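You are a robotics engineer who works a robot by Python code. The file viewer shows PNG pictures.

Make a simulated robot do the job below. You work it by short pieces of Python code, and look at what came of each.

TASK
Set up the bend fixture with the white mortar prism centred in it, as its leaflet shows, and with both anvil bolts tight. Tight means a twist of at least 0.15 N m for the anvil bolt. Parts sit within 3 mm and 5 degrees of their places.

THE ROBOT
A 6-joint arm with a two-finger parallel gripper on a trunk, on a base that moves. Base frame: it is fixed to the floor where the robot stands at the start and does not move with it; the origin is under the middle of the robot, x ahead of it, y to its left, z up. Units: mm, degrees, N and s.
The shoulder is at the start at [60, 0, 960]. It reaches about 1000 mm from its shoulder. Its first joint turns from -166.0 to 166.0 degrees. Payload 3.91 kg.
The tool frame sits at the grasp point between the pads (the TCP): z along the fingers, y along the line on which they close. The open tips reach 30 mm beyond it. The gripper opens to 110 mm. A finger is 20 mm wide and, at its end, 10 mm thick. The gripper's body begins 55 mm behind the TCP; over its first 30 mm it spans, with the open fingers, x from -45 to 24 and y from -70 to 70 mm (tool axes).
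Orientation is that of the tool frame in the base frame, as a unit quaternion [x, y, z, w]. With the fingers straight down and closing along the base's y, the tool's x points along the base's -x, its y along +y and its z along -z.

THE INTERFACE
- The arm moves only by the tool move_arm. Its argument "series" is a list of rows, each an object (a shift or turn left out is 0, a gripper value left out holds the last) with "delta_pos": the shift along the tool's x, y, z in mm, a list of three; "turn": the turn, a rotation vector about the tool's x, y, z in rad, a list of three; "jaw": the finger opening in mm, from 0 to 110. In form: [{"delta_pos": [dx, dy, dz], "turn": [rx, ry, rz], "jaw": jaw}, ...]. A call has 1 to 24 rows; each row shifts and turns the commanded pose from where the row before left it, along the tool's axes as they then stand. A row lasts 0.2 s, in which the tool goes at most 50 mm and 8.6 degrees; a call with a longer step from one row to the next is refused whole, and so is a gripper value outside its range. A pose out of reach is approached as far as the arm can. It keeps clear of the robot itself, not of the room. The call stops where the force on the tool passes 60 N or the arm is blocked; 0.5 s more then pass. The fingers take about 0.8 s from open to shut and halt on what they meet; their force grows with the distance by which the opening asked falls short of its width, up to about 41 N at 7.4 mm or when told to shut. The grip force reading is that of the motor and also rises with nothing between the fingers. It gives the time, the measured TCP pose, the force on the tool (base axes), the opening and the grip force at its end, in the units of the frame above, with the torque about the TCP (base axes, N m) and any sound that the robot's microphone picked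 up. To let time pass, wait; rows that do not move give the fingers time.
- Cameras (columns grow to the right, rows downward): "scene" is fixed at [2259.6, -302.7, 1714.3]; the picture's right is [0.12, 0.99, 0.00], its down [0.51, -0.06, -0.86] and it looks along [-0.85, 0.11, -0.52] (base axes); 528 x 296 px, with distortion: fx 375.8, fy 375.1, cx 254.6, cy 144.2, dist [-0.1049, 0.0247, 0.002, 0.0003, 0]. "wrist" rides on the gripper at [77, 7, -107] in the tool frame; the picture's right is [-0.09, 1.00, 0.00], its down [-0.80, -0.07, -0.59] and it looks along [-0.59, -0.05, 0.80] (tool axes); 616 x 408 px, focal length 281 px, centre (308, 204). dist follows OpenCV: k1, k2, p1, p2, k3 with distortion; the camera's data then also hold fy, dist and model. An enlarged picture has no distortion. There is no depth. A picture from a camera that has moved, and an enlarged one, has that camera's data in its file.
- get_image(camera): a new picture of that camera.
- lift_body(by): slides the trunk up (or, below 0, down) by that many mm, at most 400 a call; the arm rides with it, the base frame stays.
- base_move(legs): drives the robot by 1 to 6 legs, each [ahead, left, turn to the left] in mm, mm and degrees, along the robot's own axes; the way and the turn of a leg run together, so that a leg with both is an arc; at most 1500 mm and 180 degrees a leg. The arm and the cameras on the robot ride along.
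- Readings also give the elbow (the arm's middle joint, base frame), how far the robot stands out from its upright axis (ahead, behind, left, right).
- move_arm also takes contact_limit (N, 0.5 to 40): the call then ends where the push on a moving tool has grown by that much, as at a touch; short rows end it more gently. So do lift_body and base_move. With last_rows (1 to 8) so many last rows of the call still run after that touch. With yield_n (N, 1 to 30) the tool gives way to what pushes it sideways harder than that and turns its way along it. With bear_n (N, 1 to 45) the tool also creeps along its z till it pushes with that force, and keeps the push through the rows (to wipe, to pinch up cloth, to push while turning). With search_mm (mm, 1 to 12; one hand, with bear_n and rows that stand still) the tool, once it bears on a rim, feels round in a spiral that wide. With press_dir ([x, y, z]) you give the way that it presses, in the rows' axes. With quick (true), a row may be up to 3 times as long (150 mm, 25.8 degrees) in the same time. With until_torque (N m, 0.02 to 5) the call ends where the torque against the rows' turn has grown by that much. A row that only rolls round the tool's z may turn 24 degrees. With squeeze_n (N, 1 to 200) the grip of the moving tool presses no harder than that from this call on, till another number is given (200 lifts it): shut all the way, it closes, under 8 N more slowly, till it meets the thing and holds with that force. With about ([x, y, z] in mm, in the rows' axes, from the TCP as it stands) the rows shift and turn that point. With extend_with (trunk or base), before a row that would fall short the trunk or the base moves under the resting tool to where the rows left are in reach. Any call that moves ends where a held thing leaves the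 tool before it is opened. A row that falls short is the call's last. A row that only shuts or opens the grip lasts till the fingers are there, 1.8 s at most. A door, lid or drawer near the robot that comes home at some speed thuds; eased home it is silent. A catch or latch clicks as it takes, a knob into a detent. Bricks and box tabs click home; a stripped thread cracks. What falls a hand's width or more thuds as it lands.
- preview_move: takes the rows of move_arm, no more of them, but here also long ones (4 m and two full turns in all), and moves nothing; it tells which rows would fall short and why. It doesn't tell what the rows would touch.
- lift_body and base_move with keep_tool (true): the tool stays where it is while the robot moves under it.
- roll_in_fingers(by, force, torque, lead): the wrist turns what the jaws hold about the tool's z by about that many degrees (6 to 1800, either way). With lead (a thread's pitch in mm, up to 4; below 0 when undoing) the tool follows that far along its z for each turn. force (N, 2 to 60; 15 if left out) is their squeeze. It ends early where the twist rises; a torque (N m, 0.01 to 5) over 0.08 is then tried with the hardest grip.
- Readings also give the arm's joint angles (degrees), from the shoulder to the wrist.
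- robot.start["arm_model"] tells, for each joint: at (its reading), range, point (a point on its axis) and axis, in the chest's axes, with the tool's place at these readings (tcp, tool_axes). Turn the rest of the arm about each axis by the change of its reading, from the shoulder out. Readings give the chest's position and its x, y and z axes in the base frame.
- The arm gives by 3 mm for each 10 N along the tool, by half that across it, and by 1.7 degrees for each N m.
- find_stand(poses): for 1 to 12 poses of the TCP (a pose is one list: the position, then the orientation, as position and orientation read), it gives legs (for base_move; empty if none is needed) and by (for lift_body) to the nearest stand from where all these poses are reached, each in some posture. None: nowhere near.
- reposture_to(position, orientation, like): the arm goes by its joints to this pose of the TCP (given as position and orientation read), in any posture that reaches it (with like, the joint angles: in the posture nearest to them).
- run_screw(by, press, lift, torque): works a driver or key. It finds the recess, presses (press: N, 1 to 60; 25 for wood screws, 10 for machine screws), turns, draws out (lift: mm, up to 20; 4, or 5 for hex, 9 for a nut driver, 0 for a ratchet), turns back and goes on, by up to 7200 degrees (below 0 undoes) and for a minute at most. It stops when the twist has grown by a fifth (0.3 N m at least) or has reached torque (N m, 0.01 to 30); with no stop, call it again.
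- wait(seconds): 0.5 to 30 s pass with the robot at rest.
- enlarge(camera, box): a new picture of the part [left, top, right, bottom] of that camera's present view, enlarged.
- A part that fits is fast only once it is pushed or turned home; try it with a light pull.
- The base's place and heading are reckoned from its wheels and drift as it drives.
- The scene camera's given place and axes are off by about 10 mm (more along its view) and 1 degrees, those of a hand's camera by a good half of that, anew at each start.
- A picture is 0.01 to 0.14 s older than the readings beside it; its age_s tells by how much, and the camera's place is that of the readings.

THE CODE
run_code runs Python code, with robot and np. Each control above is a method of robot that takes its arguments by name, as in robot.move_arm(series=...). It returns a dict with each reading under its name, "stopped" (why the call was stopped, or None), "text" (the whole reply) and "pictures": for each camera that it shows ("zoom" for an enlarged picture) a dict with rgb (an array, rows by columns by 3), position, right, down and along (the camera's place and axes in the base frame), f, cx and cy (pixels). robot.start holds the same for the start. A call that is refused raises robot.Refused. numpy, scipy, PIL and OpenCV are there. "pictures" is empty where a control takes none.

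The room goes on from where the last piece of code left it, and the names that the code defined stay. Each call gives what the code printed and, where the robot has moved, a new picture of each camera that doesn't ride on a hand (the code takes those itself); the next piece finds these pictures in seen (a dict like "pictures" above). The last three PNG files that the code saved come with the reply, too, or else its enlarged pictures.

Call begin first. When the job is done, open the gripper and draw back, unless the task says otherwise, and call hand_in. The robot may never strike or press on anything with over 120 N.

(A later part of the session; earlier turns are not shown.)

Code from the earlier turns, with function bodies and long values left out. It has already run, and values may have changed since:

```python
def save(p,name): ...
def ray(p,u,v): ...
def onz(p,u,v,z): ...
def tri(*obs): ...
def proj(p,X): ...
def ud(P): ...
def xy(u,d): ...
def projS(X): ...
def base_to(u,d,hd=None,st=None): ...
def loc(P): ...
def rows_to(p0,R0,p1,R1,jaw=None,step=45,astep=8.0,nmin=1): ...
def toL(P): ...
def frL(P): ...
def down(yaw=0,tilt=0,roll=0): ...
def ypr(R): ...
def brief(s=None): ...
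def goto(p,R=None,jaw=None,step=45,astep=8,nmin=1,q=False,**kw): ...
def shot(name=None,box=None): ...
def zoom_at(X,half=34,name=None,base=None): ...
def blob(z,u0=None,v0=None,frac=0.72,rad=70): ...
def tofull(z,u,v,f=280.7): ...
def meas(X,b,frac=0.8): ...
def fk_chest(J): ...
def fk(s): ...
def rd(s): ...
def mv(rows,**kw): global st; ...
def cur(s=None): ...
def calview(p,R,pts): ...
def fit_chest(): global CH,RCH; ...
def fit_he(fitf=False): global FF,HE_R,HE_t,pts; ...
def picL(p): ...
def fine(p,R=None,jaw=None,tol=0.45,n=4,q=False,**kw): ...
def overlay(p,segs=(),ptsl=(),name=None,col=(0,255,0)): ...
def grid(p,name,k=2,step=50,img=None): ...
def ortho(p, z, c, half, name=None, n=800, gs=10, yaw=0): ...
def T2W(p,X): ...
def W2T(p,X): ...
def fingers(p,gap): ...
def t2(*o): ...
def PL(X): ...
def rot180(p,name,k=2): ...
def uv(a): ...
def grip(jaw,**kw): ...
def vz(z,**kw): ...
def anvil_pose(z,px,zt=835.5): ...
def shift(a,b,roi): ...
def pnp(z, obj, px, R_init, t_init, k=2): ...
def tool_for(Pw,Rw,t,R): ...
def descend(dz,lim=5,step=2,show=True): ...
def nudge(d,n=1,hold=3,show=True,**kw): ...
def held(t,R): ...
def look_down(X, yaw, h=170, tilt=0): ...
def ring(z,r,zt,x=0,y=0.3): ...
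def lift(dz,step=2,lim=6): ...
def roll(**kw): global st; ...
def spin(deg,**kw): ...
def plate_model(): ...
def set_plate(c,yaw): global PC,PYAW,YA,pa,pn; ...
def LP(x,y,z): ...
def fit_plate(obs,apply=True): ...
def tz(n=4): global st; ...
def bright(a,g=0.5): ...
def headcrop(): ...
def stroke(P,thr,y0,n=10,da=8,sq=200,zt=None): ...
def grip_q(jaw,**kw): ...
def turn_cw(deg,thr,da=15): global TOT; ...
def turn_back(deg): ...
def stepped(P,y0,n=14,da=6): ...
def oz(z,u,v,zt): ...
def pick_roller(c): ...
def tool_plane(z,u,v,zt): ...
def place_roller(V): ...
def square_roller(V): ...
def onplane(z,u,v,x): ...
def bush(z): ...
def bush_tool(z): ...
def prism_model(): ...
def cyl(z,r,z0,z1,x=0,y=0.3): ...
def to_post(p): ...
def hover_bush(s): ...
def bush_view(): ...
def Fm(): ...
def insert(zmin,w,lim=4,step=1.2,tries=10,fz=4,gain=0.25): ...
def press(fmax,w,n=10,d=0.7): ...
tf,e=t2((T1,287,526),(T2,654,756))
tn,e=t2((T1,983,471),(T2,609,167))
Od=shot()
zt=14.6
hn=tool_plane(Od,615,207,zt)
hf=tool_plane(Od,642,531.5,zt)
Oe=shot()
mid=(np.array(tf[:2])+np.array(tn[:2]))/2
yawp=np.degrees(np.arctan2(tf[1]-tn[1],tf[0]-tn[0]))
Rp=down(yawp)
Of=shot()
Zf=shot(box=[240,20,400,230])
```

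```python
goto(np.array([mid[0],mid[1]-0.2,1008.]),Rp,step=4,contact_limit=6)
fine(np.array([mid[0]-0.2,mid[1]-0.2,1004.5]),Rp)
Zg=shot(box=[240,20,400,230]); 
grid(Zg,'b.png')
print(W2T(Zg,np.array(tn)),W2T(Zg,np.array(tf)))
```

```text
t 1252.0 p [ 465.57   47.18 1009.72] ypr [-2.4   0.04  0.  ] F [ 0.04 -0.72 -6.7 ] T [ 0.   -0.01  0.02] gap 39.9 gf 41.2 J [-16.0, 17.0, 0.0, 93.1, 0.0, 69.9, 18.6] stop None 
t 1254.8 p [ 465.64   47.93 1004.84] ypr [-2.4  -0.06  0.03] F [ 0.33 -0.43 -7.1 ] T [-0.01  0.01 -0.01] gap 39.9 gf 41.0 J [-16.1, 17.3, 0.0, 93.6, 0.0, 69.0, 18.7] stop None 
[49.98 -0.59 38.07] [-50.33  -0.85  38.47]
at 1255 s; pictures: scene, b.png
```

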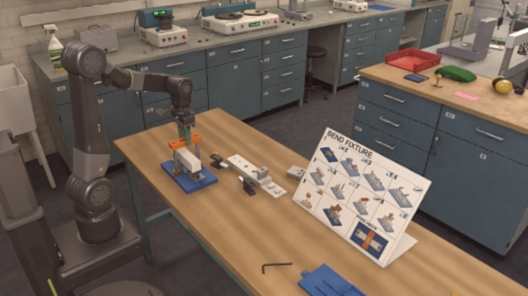

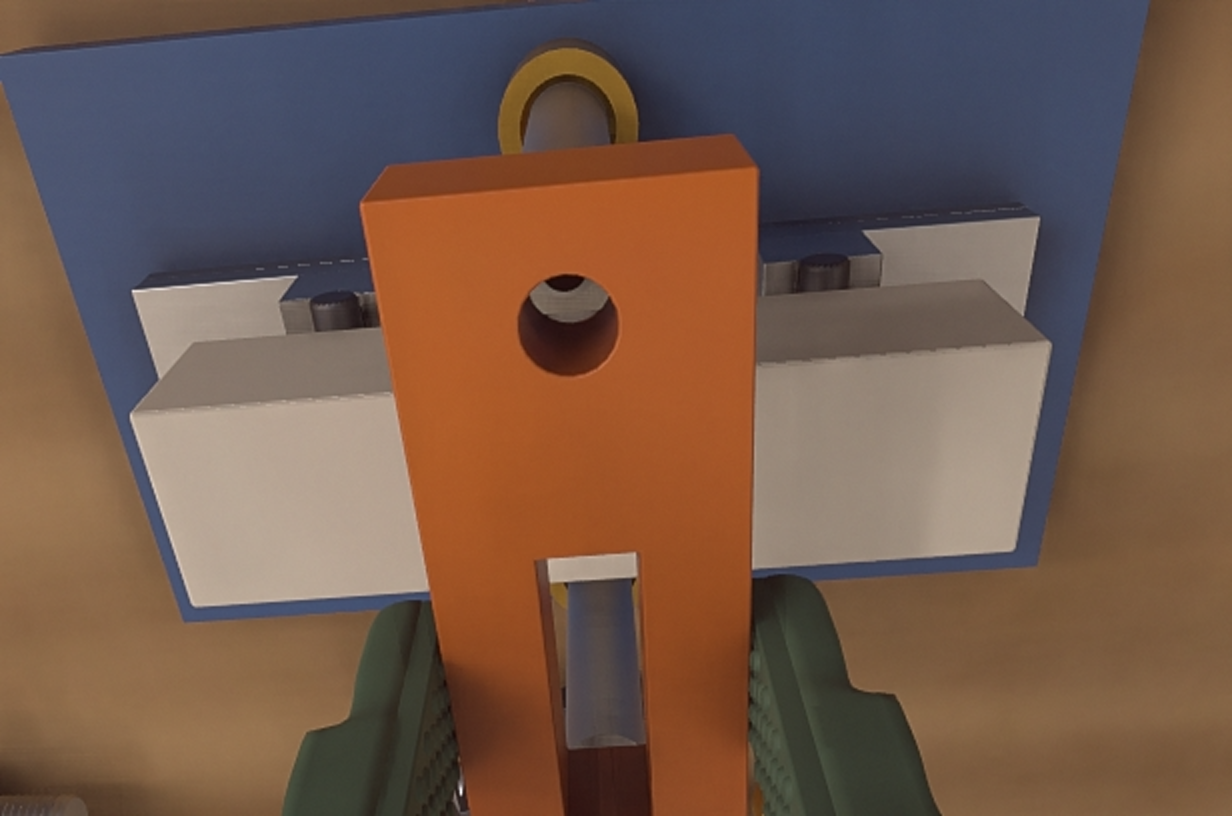

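```python
nudge(np.array([0,-0.5,0.]))
descend(10,lim=4,step=1.2)
Zh=shot(box=[240,20,400,300]); grid(Zh,'b.png')
```

```text
t 1255.7 p [ 466.02   47.32 1005.4 ] ypr [-2.4  -0.06  0.03] F [-0.01 -0.19 -6.85] T [0.01 0.02 0.  ] gap 39.9 gf 41.2 J [-16.0, 17.3, 0.0, 93.5, 0.0, 69.1, 18.6] stop None 
t 1258.0 p [465.27  46.38 995.16] ypr [-2.4  -0.06  0.03] F [ 0.24 -0.37 -6.4 ] T [ 0.03 -0.02  0.  ] gap 39.9 gf 40.4 J [-15.9, 17.9, 0.0, 94.6, 0.0, 67.4, 18.5] stop None
at 1258 s; pictures: scene, b.png
```

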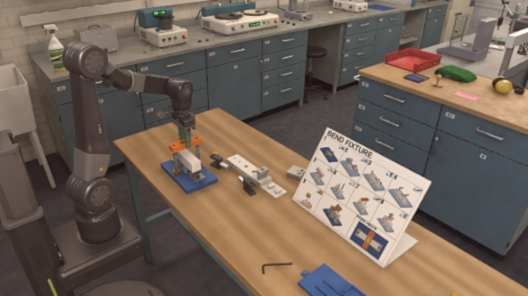

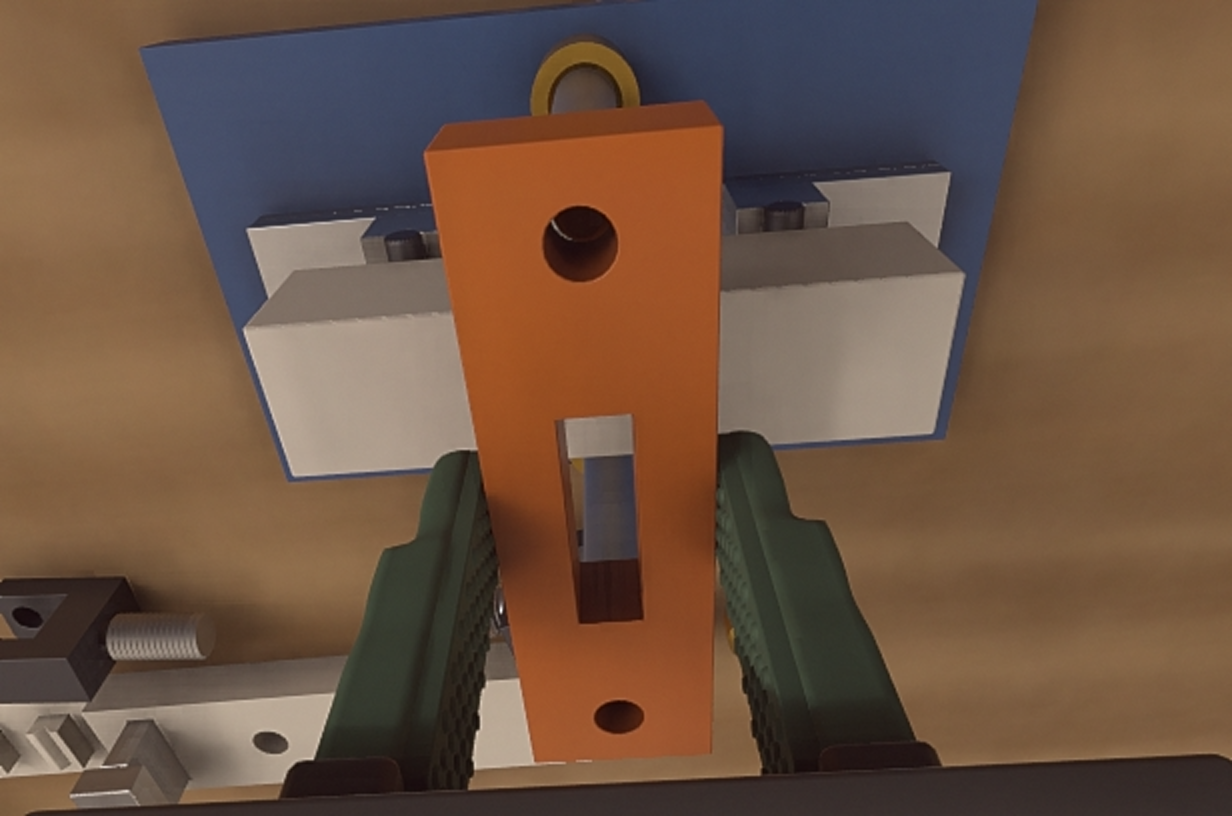

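```python
nudge(np.array([0.2,0.5,0.]))
insert(974.0,6.8)
brief()
Zh=shot(box=[240,20,400,300]); grid(Zh,'b.png')
```

```text
t 1258.9 p [465.27  46.38 995.16] ypr [-2.4  -0.06  0.03] F [-0.28 -0.04 -6.7 ] T [ 0.01 -0.02  0.  ] gap 39.9 gf 40.7 J [-15.9, 17.9, 0.0, 94.6, 0.0, 67.4, 18.5] stop None 
STOPPED: stopped in row 18: the force on the tool changed by as much as was asked; the commanded pose now lies on the row's line, as far along as the tool got
0 [465.11  47.06 976.81] [-0.22 -0.2  -5.64] [0.04 0.06 0.02] touch
STOPPED: stopped in row 3: the force on the tool changed by as much as was asked; the commanded pose now lies on the row's line, as far along as the tool got
1 [465.11  47.06 976.81] [-0.5  -0.04 -6.63] [-0.01  0.01  0.  ] touch
STOPPED: stopped in row 3: the force on the tool changed by as much as was asked; the commanded pose now lies on the row's line, as far along as the tool got
2 [465.39  47.87 976.64] [-0.36 -0.61 -5.69] [-0.    0.09  0.03] touch
STOPPED: stopped in row 3: the force on the tool changed by as much as was asked; the commanded pose now lies on the row's line, as far along as the tool got
3 [465.11  47.06 976.81] [ 0.11 -0.24 -4.61] [ 0.02  0.09 -0.05] touch
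bottom
t 1269.1 p [465.11  47.06 976.81] ypr [-2.4   0.04  0.  ] F [ 0.11 -0.24 -4.61] T [ 0.02  0.09 -0.05] gap 39.9 gf 40.8 J [-16.0, 19.3, 0.0, 96.2, 0.0, 64.5, 18.6] stop None
at 1269 s; pictures: scene, b.png
```

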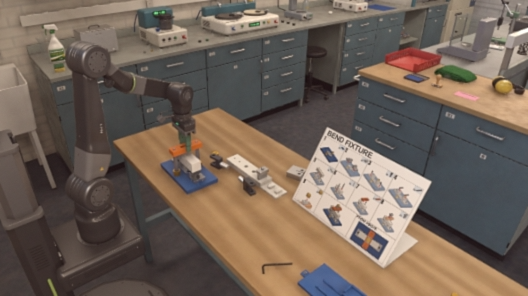

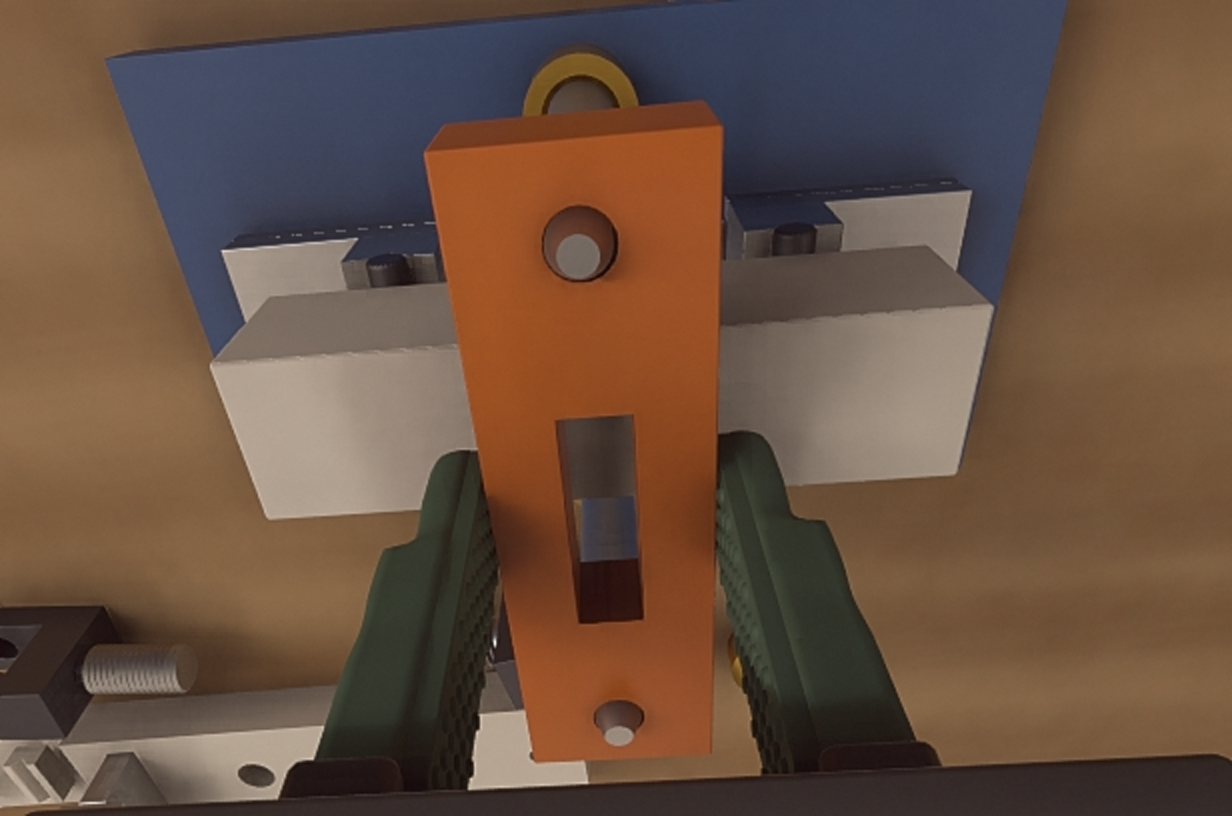

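```python
d=press(8,6.8); print(d); brief()
Zh=shot(box=[240,20,400,300]); grid(Zh,'b.png')
```

```text
[465.11  47.06 976.81] [ 0.12 -0.08 -4.82] []
[465.39  47.87 976.64] [-1.16 -0.25 -1.63] []
[465.47  47.17 976.64] [-0.93  0.07  1.22] []
2.0999999999999996
t 1271.8 p [465.47  47.17 976.64] ypr [-2.4   0.13 -0.03] F [-0.93  0.07  1.22] T [ 0.    0.07 -0.01] gap 39.9 gf 41.6 J [-16.0, 19.4, 0.0, 96.1, 0.0, 64.6, 18.6] stop None
at 1272 s; pictures: scene, b.png
```

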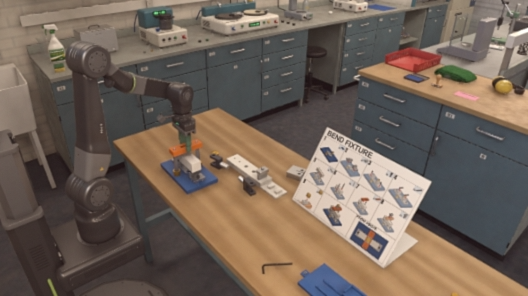

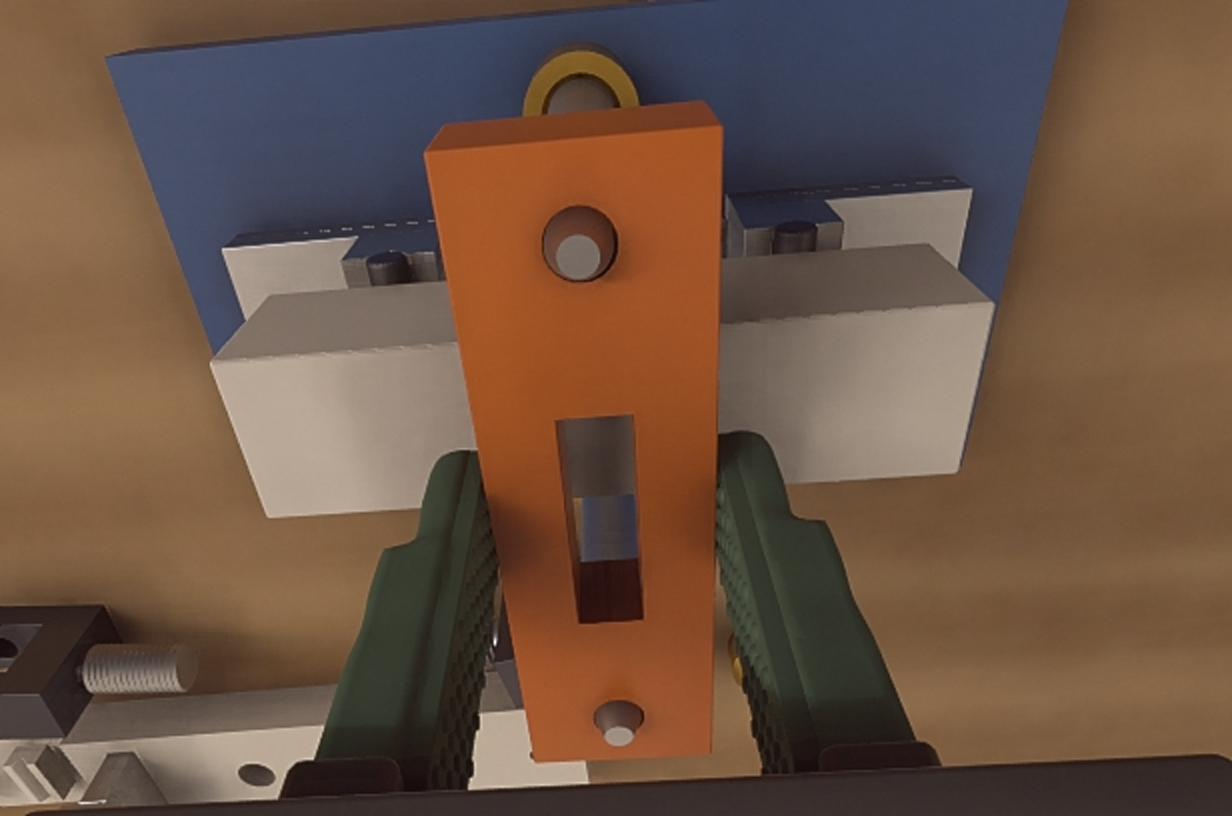

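```python
grip(62)
Zi=shot(box=[240,20,400,300]); grid(Zi,'b.png')
lift(40,step=5,lim=6)
goto(np.array([520,47.,1030.]),down(-2.4),step=15)
st=robot.wait(seconds=0.5); brief()
Zj=zoom_at(np.array([465.5,47,962.]),half=110); grid(Zj,'a.png')
```

```text
t 1273.8 p [466.52  47.47 977.  ] ypr [-2.4   0.13 -0.03] F [-0.1   0.08 -1.07] T [ 0.01 -0.05  0.02] gap 61.7 gf 0.0 J [-16.0, 19.5, 0.0, 95.9, 0.0, 64.7, 18.6] stop None 
t 1275.8 p [ 464.8    46.24 1014.06] ypr [-2.4   0.23 -0.06] F [-0.61 -0.45  0.1 ] T [-0.01 -0.02  0.03] gap 61.7 gf 0.0 J [-15.9, 16.7, 0.0, 92.7, 0.0, 70.8, 18.5] stop None 
t 1277.0 p [ 519.9    47.8  1030.57] ypr [-2.87 -0.37  0.03] F [0.87 0.3  0.1 ] T [-0.02  0.02 -0.04] gap 61.7 gf 0.1 J [-14.2, 22.3, 0.0, 82.6, -0.1, 74.7, 17.3] stop None 
t 1277.5 p [ 519.54   47.71 1030.77] ypr [-2.87 -0.47  0.06] F [0.52 0.38 0.28] T [ 0.01 -0.01 -0.02] gap 61.7 gf 0.0 J [-14.2, 22.2, 0.0, 82.7, -0.1, 74.6, 17.3] stop None
at 1278 s; pictures: scene, b.png, a.png
```

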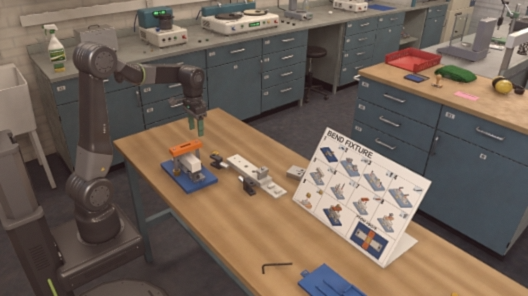

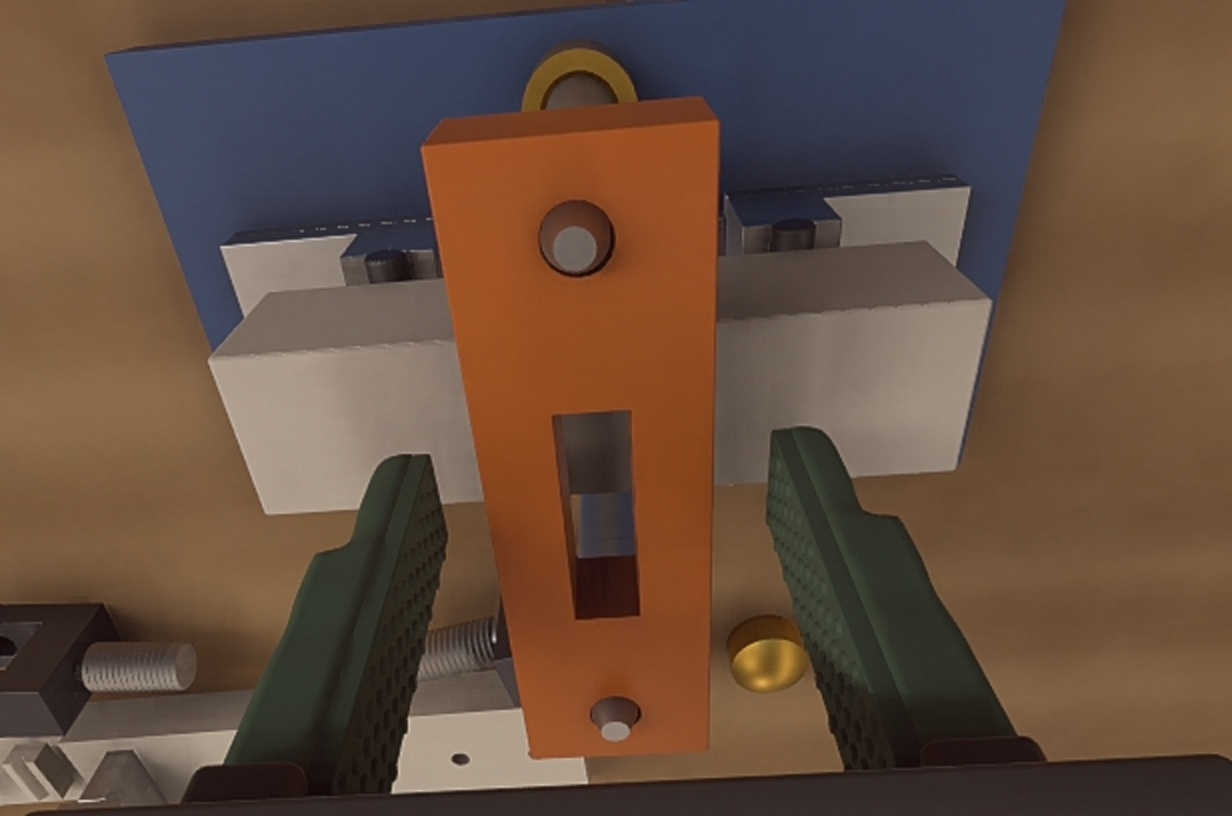

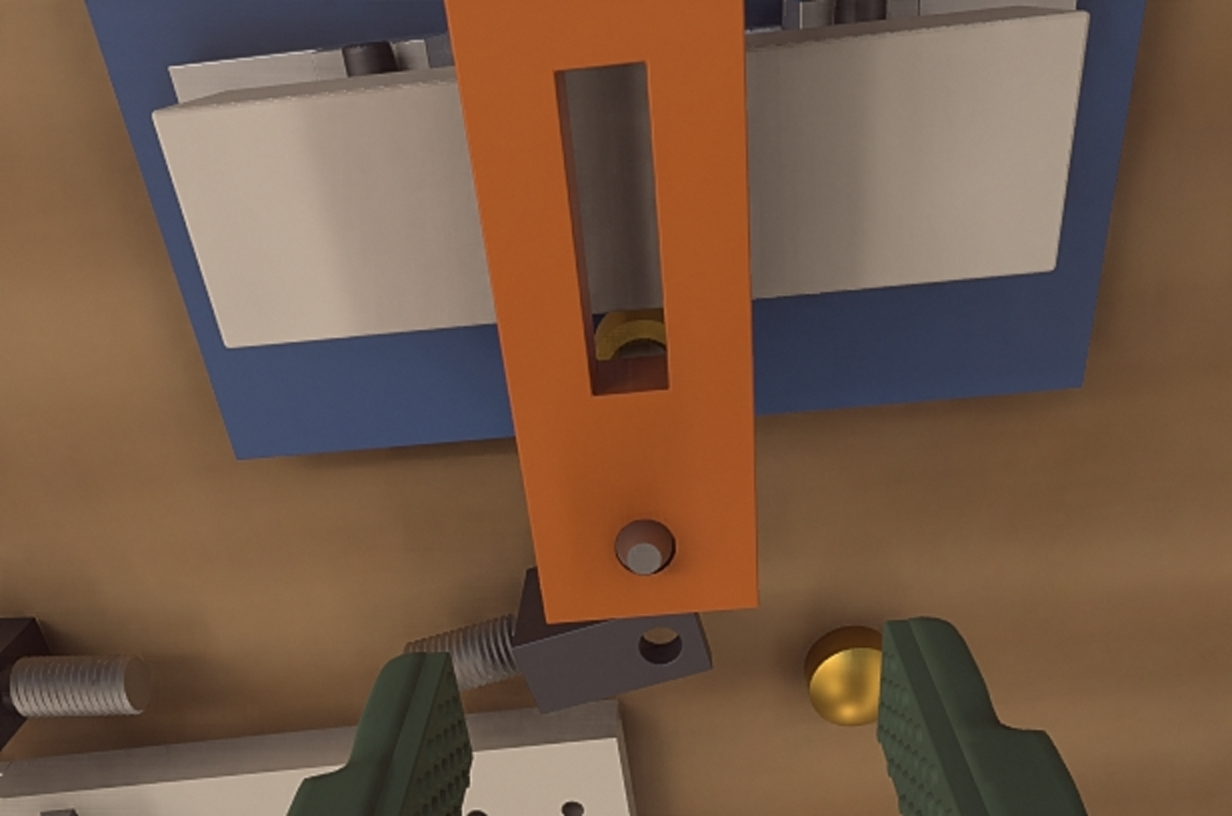

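```python
ci=[(552,415),(632,410),(575,618),(640,615)]; cj=[(554,71),(647,61),(592,396),(669,389)]
for a,b in zip(ci,cj): print(t2((Zi,*a),(Zj,*b)), np.round(oz(Zi,*a,962),1), np.round(oz(Zj,*b,962),1))
SL=np.mean([oz(Zi,*a,962) for a in ci]+[oz(Zj,*b,962) for b in cj],axis=0); print(SL)
goto(np.array([640,-60,1030.]),down(-1),step=30)
goto(np.array([667,-186,975.]),down(-1),step=25,jaw=55)
st=robot.wait(seconds=0.5); brief()
P1=zoom_at(np.array([666.6,-186,875.]),half=80); grid(P1,'a.png')
```

```text
(array([442.3 ,  42.05, 963.89]), [0.02, 0.02]) [443.3  41.8 962. ] [442.4  41.9 962. ]
(array([442.85,  54.81, 964.14]), [0.01, 0.01]) [444.   54.8 962. ] [443.   54.8 962. ]
(array([486.76,  39.97, 962.88]), [0.03, 0.03]) [487.5  39.8 962. ] [487.   39.9 962. ]
(array([487.19,  52.52, 963.23]), [0.05, 0.05]) [488.3  52.4 962. ] [487.6  52.5 962. ]
[465.38  47.26 962.  ]
t 1279.9 p [ 639.44  -60.59 1029.55] ypr [-0.74 -0.05  0.3 ] F [-0.22  0.01  0.4 ] T [ 0.    0.02 -0.01] gap 61.7 gf 0.1 J [-0.3, 37.7, 0.0, 59.6, 0.3, 82.6, 1.2] stop None 
t 1281.6 p [ 667.58 -182.49  974.97] ypr [-0.87  0.07 -0.19] F [ 0.79 -0.23 -0.1 ] T [ 0.01 -0.03 -0.01] gap 54.7 gf 0.1 J [10.9, 46.9, 0.0, 52.8, -0.2, 80.3, -9.8] stop None 
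t 1282.1 p [ 667.31 -181.69  974.48] ypr [-0.75  0.19 -0.27] F [-0.19  0.16 -0.31] T [-0.    0.04  0.  ] gap 54.7 gf 0.0 J [10.8, 46.9, 0.0, 52.9, -0.3, 80.3, -9.8] stop None
at 1282 s; pictures: scene, a.png
```

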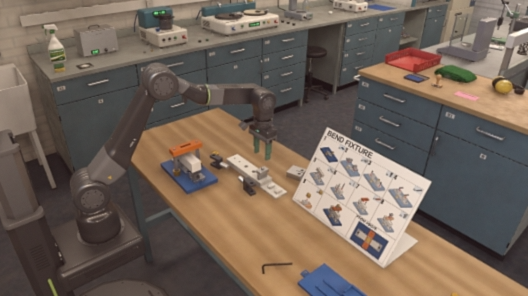

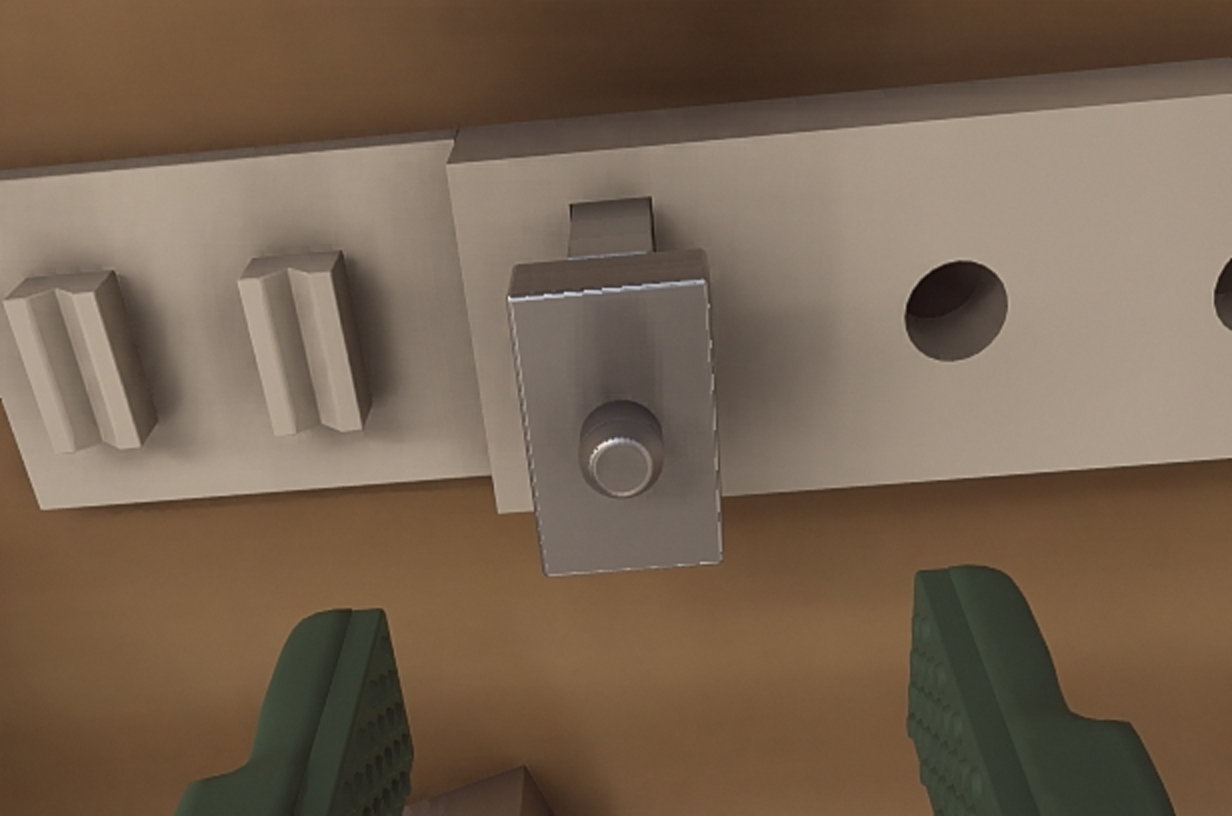

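```python
goto(np.array([600,-186,945.]),down(-1),step=20,jaw=70)
st=robot.wait(seconds=0.5); brief()
P2=zoom_at(np.array([666.6,-186,870.]),half=60); grid(P2,'a.png')
goto(np.array([667,-250,975.]),down(-1),step=20,jaw=70)
st=robot.wait(seconds=0.5); brief()
P3=zoom_at(np.array([666.6,-186,870.]),half=70); grid(P3,'b.png')
```

```text
t 1283.4 p [ 599.54 -187.55  947.61] ypr [-1.33  0.08 -0.18] F [-0.8  -0.57  0.7 ] T [-0.03  0.02  0.02] gap 69.6 gf 0.1 J [12.7, 40.3, 0.0, 69.2, -0.2, 70.5, -11.1] stop None 
t 1283.9 p [ 599.8  -187.61  947.19] ypr [-1.43  0.18 -0.16] F [ 0.21 -0.08  0.08] T [-0.    0.01  0.02] gap 69.6 gf 0.0 J [12.7, 40.4, 0.0, 69.1, -0.2, 70.6, -11.0] stop None 
t 1285.3 p [ 667.45 -250.07  974.73] ypr [-0.81 -0.37 -0.01] F [ 0.12  0.4  -0.5 ] T [0.05 0.01 0.  ] gap 69.6 gf 0.1 J [16.9, 49.9, 0.0, 47.3, 0.1, 82.4, -15.9] stop None 
t 1285.8 p [ 667.88 -249.02  974.73] ypr [-0.81 -0.37 -0.01] F [-0.02  0.62 -0.02] T [ 0.01 -0.04 -0.02] gap 69.6 gf 0.0 J [16.8, 49.9, 0.0, 47.3, 0.1, 82.4, -15.8] stop None
at 1286 s; pictures: scene, a.png, b.png
```

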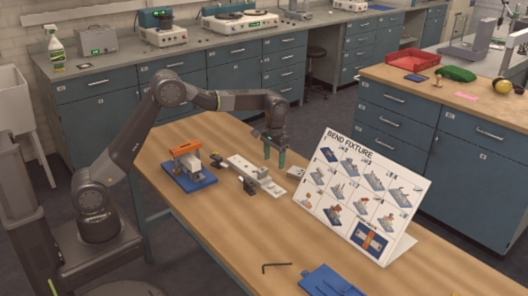

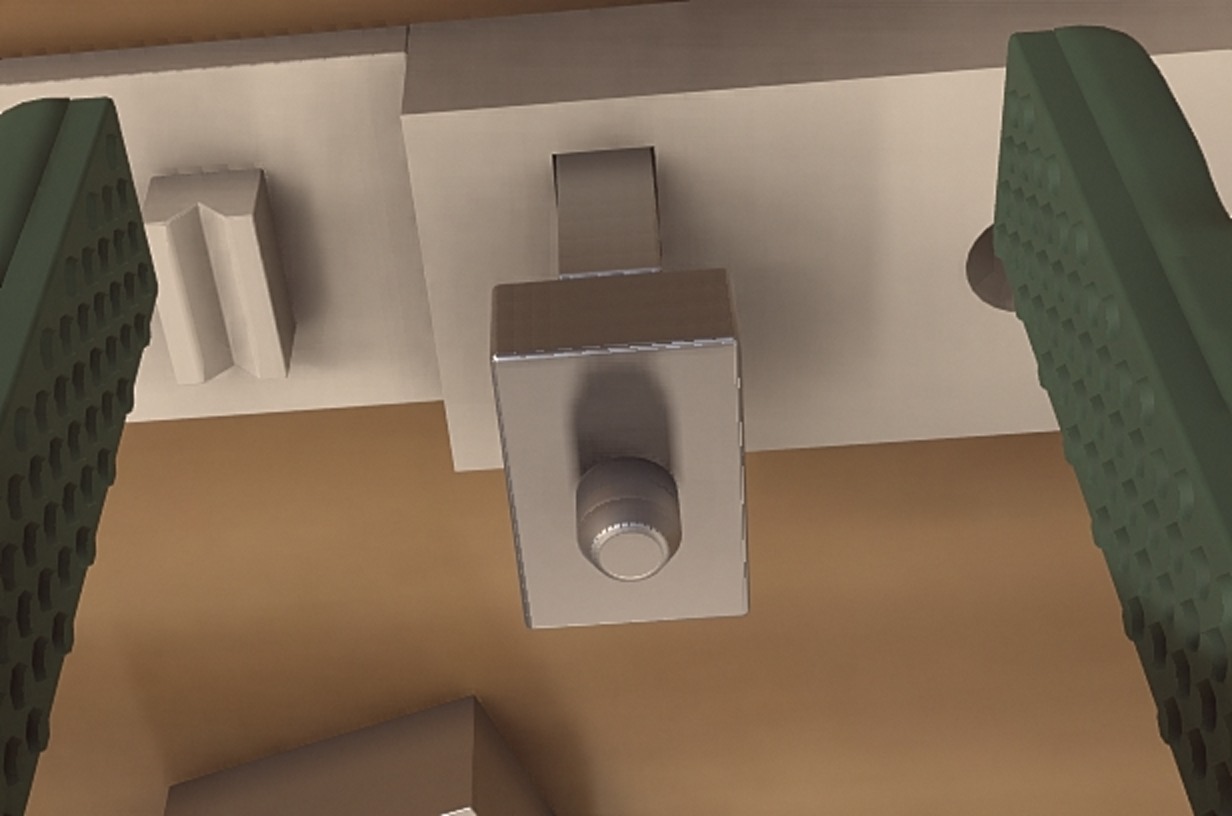

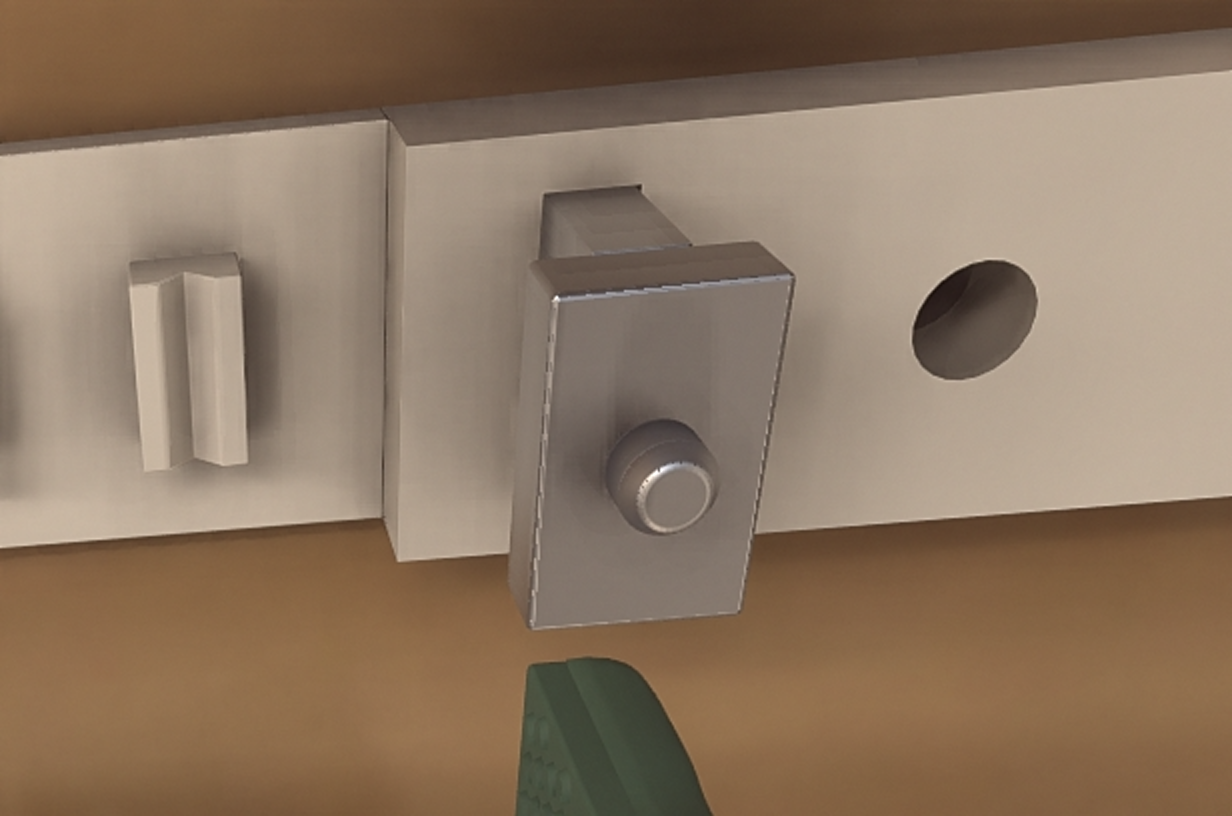

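```python
pts=dict(
 h1=[(P1,509,297),(P2,493,358),(P3,554,297)],
 h2=[(P1,708,281),(P2,737,340),(P3,795,275)],
 h3=[(P1,546,576),(P2,529,629),(P3,531,629)],
 h4=[(P1,722,563),(P2,749,614),(P3,741,612)],
 hb1=[(P1,514,265),(P2,494,286),(P3,534,261)],
 hb2=[(P1,704,250),(P2,726,268),(P3,757,241)],
 pin=[(P1,621,468),(P2,630,554),(P3,676,499)],
 s1=[(P1,569,204),(P2,552,154),(P3,543,193)],
 s2=[(P1,652,197),(P2,655,146),(P3,641,184)],
 r1=[(P1,447,163),(P2,402,115),(P3,407,146)],
 r2=[(P1,498,514),(P2,455,471),(P3,399,562)],
 bt1=[(P1,567,259),(P2,560,277)],bt2=[(P1,655,252),(P2,661,269),(P3,693,246)])
PP={}
for k,o in pts.items():
    r=t2(*o); PP[k]=r[0]; print(k,r)
H=np.mean([PP[k] for k in('h1','h2','h3','h4')],axis=0); print(H)
e=(PP['h3']+PP['h4']-PP['h1']-PP['h2'])/2; print(np.linalg.norm(e),np.degrees(np.arctan2(e[1],e[0])))
e=(PP['h2']+PP['h4']-PP['h1']-PP['h3'])/2; print(np.linalg.norm(e),np.degrees(np.arctan2(e[1],e[0])))
```

```text
h1 (array([ 645.48, -198.69,  885.46]), [0.32, 0.39, 0.58])
h2 (array([ 645.52, -171.68,  885.93]), [0.15, 0.51, 0.61])
h3 (array([ 688.41, -199.03,  885.76]), [0.3, 0.54, 0.71])
h4 (array([ 688.58, -171.97,  885.72]), [0.25, 0.45, 0.67])
hb1 (array([ 644.97, -198.64,  872.97]), [0.21, 0.55, 0.74])
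hb2 (array([ 645.51, -171.72,  872.37]), [0.16, 0.54, 0.59])
pin (array([ 667.06, -185.39,  895.79]), [0.32, 0.52, 0.73])
s1 (array([ 644.63, -191.73,  845.81]), [0.24, 0.37, 0.56])
s2 (array([ 644.81, -178.67,  845.73]), [0.23, 0.33, 0.51])
r1 (array([ 636.91, -209.9 ,  845.71]), [0.36, 0.29, 0.56])
r2 (array([ 696.97, -210.63,  845.82]), [0.28, 0.6, 0.84])
bt1 (array([ 645.09, -191.28,  871.42]), [0.08, 0.08])
bt2 (array([ 645.63, -178.94,  871.24]), [0.45, 0.71, 0.62])
[ 667.   -185.34  885.72]
42.99659588851484 -0.4192214431766385
27.03672457129423 89.7776424708182
at 1286 s; pictures: none, as the robot has not moved
```

```python
Rg=down(-0.35)
goto(np.array([667,-185.6,950.]),Rg,step=20,jaw=46)
fine(np.array([667,-185.6,925.]),Rg)
descend(21.5,lim=5,step=3)
fine(np.array([667,-185.6,903.]),Rg,n=3)
P4=shot(box=[230,100,390,230]); grid(P4,'a.png')
```

```text
t 1286.9 p [ 667.18 -187.27  951.33] ypr [-0.4  -0.25 -0.05] F [ 0.62 -0.71 -0.8 ] T [0.01 0.02 0.  ] gap 45.8 gf 0.2 J [11.4, 48.0, 0.0, 54.7, 0.0, 77.0, -10.8] stop None 
t 1289.1 p [ 667.03 -185.77  923.66] ypr [-0.33 -0.08  0.08] F [-0.3  -0.52 -0.4 ] T [-0.01  0.02 -0.02] gap 45.8 gf 0.1 J [11.3, 49.5, 0.0, 56.6, 0.1, 73.8, -10.8] stop None 
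t 1291.2 p [ 667.04 -186.89  902.56] ypr [-0.33 -0.08  0.08] F [ 0.29 -0.29  0.  ] T [ 0.01 -0.02 -0.02] gap 45.8 gf 0.0 J [11.4, 50.8, 0.0, 57.8, 0.1, 71.3, -10.9] stop None 
t 1292.8 p [ 667.29 -185.82  903.13] ypr [-0.43  0.02  0.1 ] F [-0.23 -0.79  0.5 ] T [ 0.03 -0.01  0.01] gap 45.8 gf 0.1 J [11.3, 50.8, 0.0, 57.7, 0.1, 71.5, -10.7] stop None
at 1293 s; pictures: scene, a.png
```

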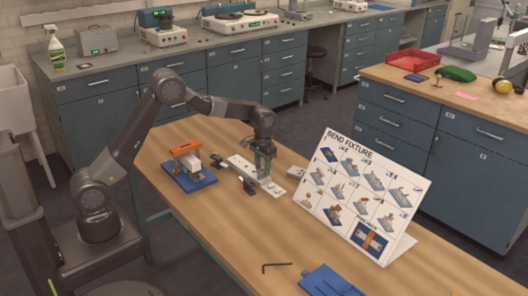

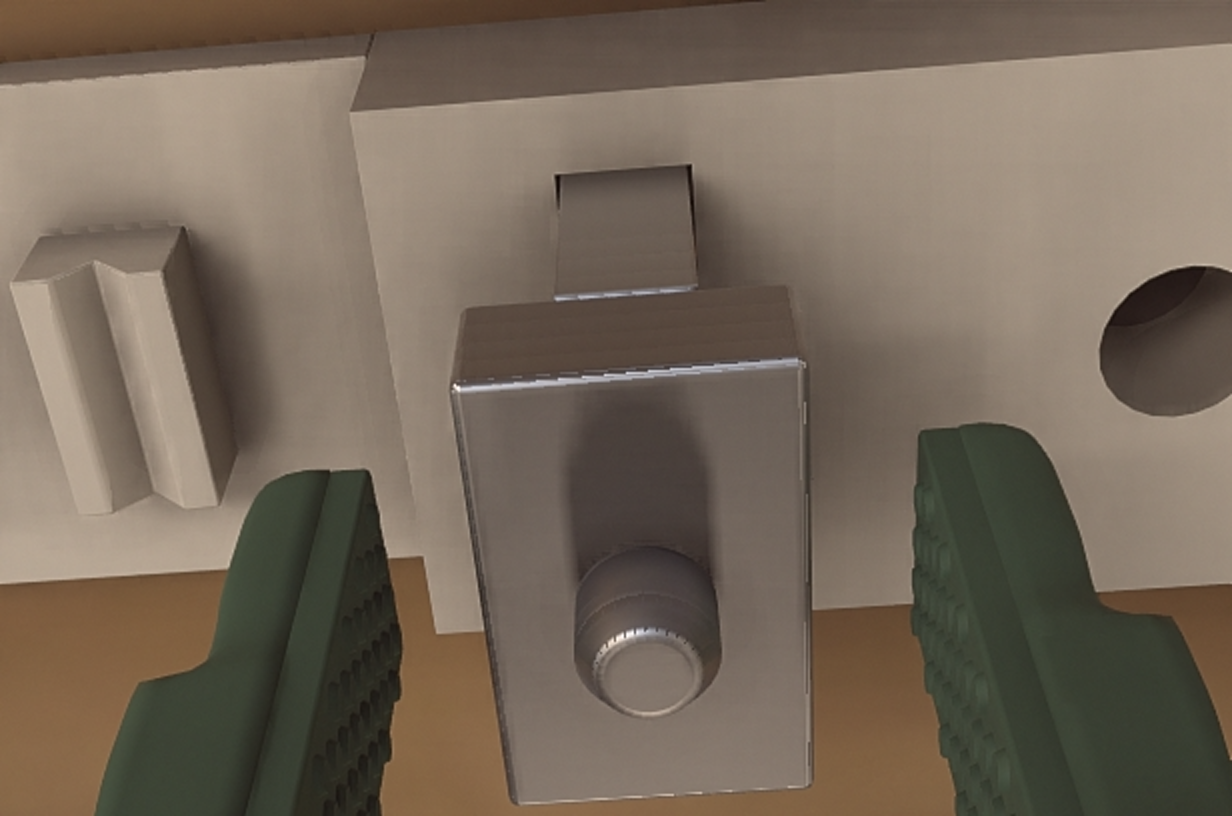

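```python
c=[tool_plane(P4,u,v,17.4) for u,v in [(452,388),(806,362),(512,805),(812,787)]]
print(np.round(c,2),np.mean(c,axis=0))
print(tool_plane(P4,370,470,30),tool_plane(P4,920,430,30), tool_plane(P4,648,677,7.4))
```

```text
[[ 22.54 -13.56  17.4 ]
 [ 22.55  13.6   17.4 ]
 [-20.14 -13.8   17.4 ]
 [-20.16  13.5   17.4 ]] [ 1.2  -0.07 17.4 ]
[  8.6  -23.61  30.  ] [ 8.71 24.3  30.  ] [ 1.08 -0.08  7.4 ]
at 1293 s; pictures: none, as the robot has not moved
```

```python
nudge(np.array([-0.5,-0.3,0.]))
grip(0,squeeze_n=200)
st=robot.wait(seconds=1); brief()
lift(8,step=1.5,lim=9)
lift(22,step=2,lim=7)
st=robot.wait(seconds=0.5); brief()
P5=shot(box=[230,100,390,230]); grid(P5,'a.png')
```

```text
t 1293.9 p [ 666.93 -185.75  904.18] ypr [-0.33 -0.17  0.06] F [-0.08  0.31  0.06] T [0.   0.02 0.02] gap 45.8 gf 0.0 J [11.3, 50.6, 0.0, 57.9, 0.1, 71.3, -10.8] stop None 
t 1295.1 p [ 667.12 -184.94  903.56] ypr [-0.41  0.29 -0.24] F [-0.16 -0.41  0.26] T [-0.05 -0.03 -0.03] gap 27.2 gf 41.5 J [11.1, 50.8, 0.0, 57.7, -0.3, 71.7, -10.4] stop None 
t 1296.1 p [ 667.12 -184.94  903.56] ypr [-0.41  0.29 -0.24] F [-0.56 -0.88  0.26] T [-0.06 -0.04 -0.02] gap 27.2 gf 40.8 J [11.1, 50.8, 0.0, 57.7, -0.3, 71.7, -10.4] stop None 
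t 1297.6 p [ 667.94 -185.88  910.73] ypr [-0.44  0.27 -0.14] F [-0.76 -0.71 -3.7 ] T [0.   0.04 0.01] gap 27.2 gf 41.5 J [11.2, 50.5, 0.0, 57.0, -0.2, 72.7, -10.5] stop None 
t 1300.2 p [ 668.25 -185.95  934.27] ypr [-0.35  0.27 -0.15] F [-0.09  0.05 -3.5 ] T [-0.01 -0.04  0.01] gap 27.2 gf 41.1 J [11.2, 49.2, 0.0, 55.4, -0.2, 75.6, -10.6] stop None 
t 1300.7 p [ 668.25 -185.95  934.27] ypr [-0.35  0.27 -0.15] F [ 0.14  0.15 -3.  ] T [ 0.   -0.04  0.01] gap 27.2 gf 41.1 J [11.2, 49.2, 0.0, 55.4, -0.2, 75.6, -10.6] stop None
at 1301 s; pictures: scene, a.png
```

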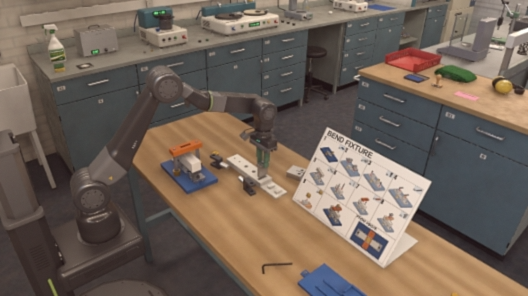

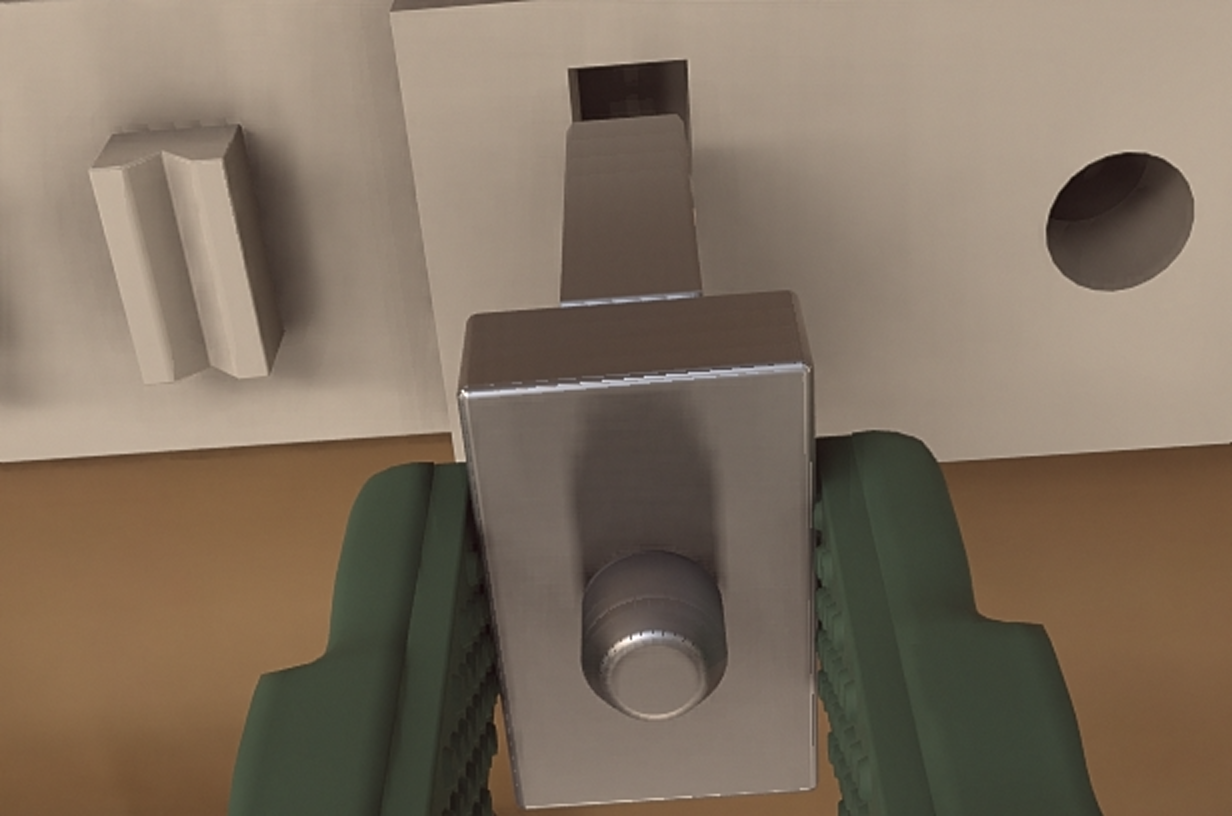

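```python
def tool_x(z,u,v,xt):
    a=tool_plane(z,u,v,20.); b=tool_plane(z,u,v,80.)
    s=(xt-a[0])/(b[0]-a[0]); return a+s*(b-a)
c=[tool_plane(P5,u,v,17.7) for u,v in [(459,394),(812,366),(522,809),(818,791)]]
print(np.round(c,2),np.mean(c,axis=0))
xc=np.mean(c,axis=0)[0]
for u,v in [(560,303),(702,293),(568,129),(685,120),(574,121),(678,114),(468,316),(795,291)]:
    print((u,v),tool_x(P5,u,v,xc+22))
P6=shot(box=[285,100,345,160]); grid(P6,'a.png')
```

```text
[[ 21.82 -13.13  17.7 ]
 [ 22.02  14.07  17.7 ]
 [-20.96 -12.99  17.7 ]
 [-20.94  14.06  17.7 ]] [ 0.48  0.5  17.7 ]
(560, 303) [22.48 -5.55 31.19]
(702, 293) [22.48  6.24 31.06]
(568, 129) [22.48 -5.7  71.96]
(685, 120) [22.48  6.2  71.84]
(574, 121) [22.48 -5.13 74.15]
(678, 114) [22.48  5.54 73.74]
(468, 316) [ 22.48 -13.16  30.03]
(795, 291) [22.48 13.82 30.11]
at 1301 s; pictures: a.png
```

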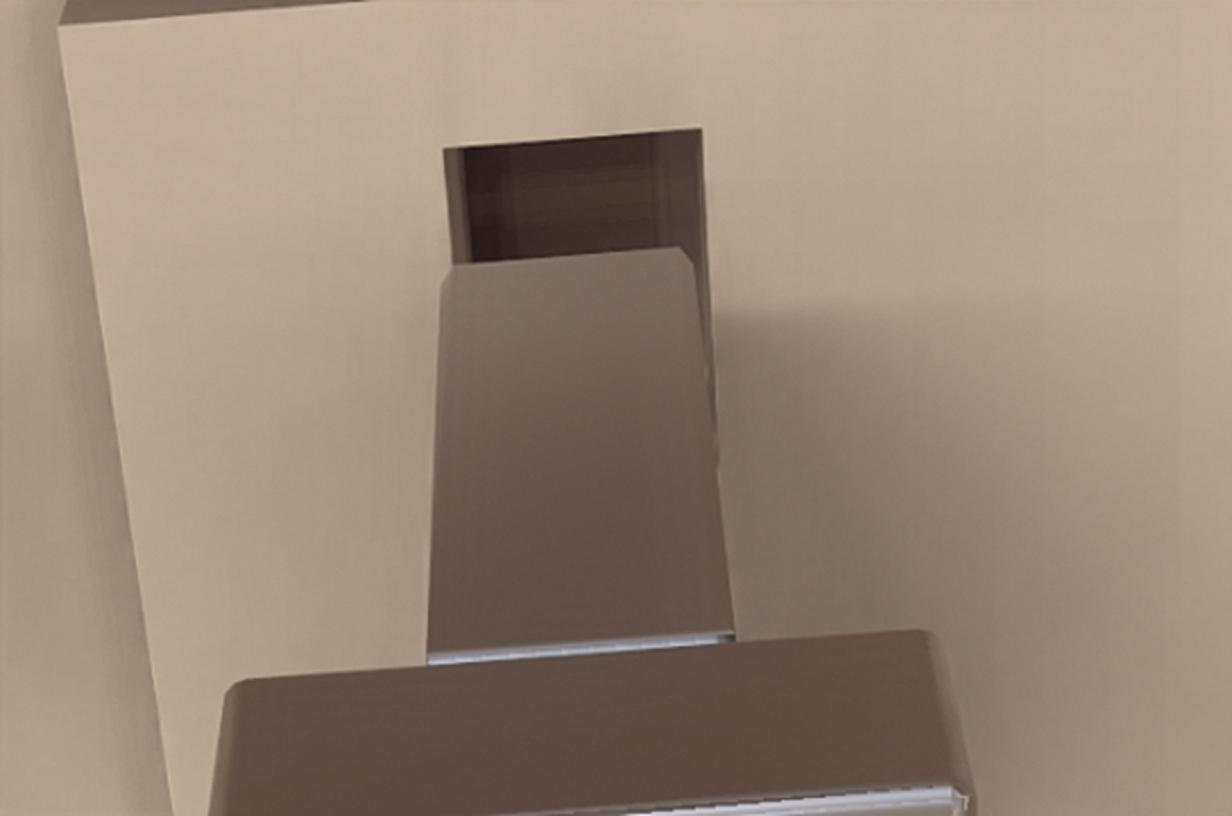

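```python
vz(1075,step=12)
Rs=down(-2.6)
goto(np.array([465.7,47.0,1075.]),Rs,step=20)
fine(np.array([465.7,47.0,1052.]),Rs)
Q1=shot(box=[255,60,375,200]); grid(Q1,'a.png')
```

```text
t 1303.6 p [ 665.38 -184.31 1073.88] ypr [-0.32  0.27 -0.15] F [ 0.19  0.12 -2.8 ] T [-0.02  0.03  0.04] gap 27.2 gf 41.0 J [11.1, 44.0, 0.0, 42.0, -0.2, 94.2, -10.6] stop None 
t 1307.4 p [ 466.43   44.87 1073.23] ypr [-2.28 -0.18 -0.03] F [-0.49 -0.64 -4.  ] T [-0.01  0.02 -0.06] gap 27.2 gf 41.4 J [-15.7, 13.6, 0.0, 86.3, -0.1, 79.9, 18.2] stop None 
t 1310.2 p [ 466.3    47.38 1052.66] ypr [-2.65  0.2   0.15] F [ 0.14  0.04 -2.5 ] T [-0.    0.04  0.02] gap 27.2 gf 41.6 J [-15.9, 14.7, 0.0, 88.4, 0.2, 77.0, 18.7] stop None
at 1310 s; pictures: scene, a.png
```

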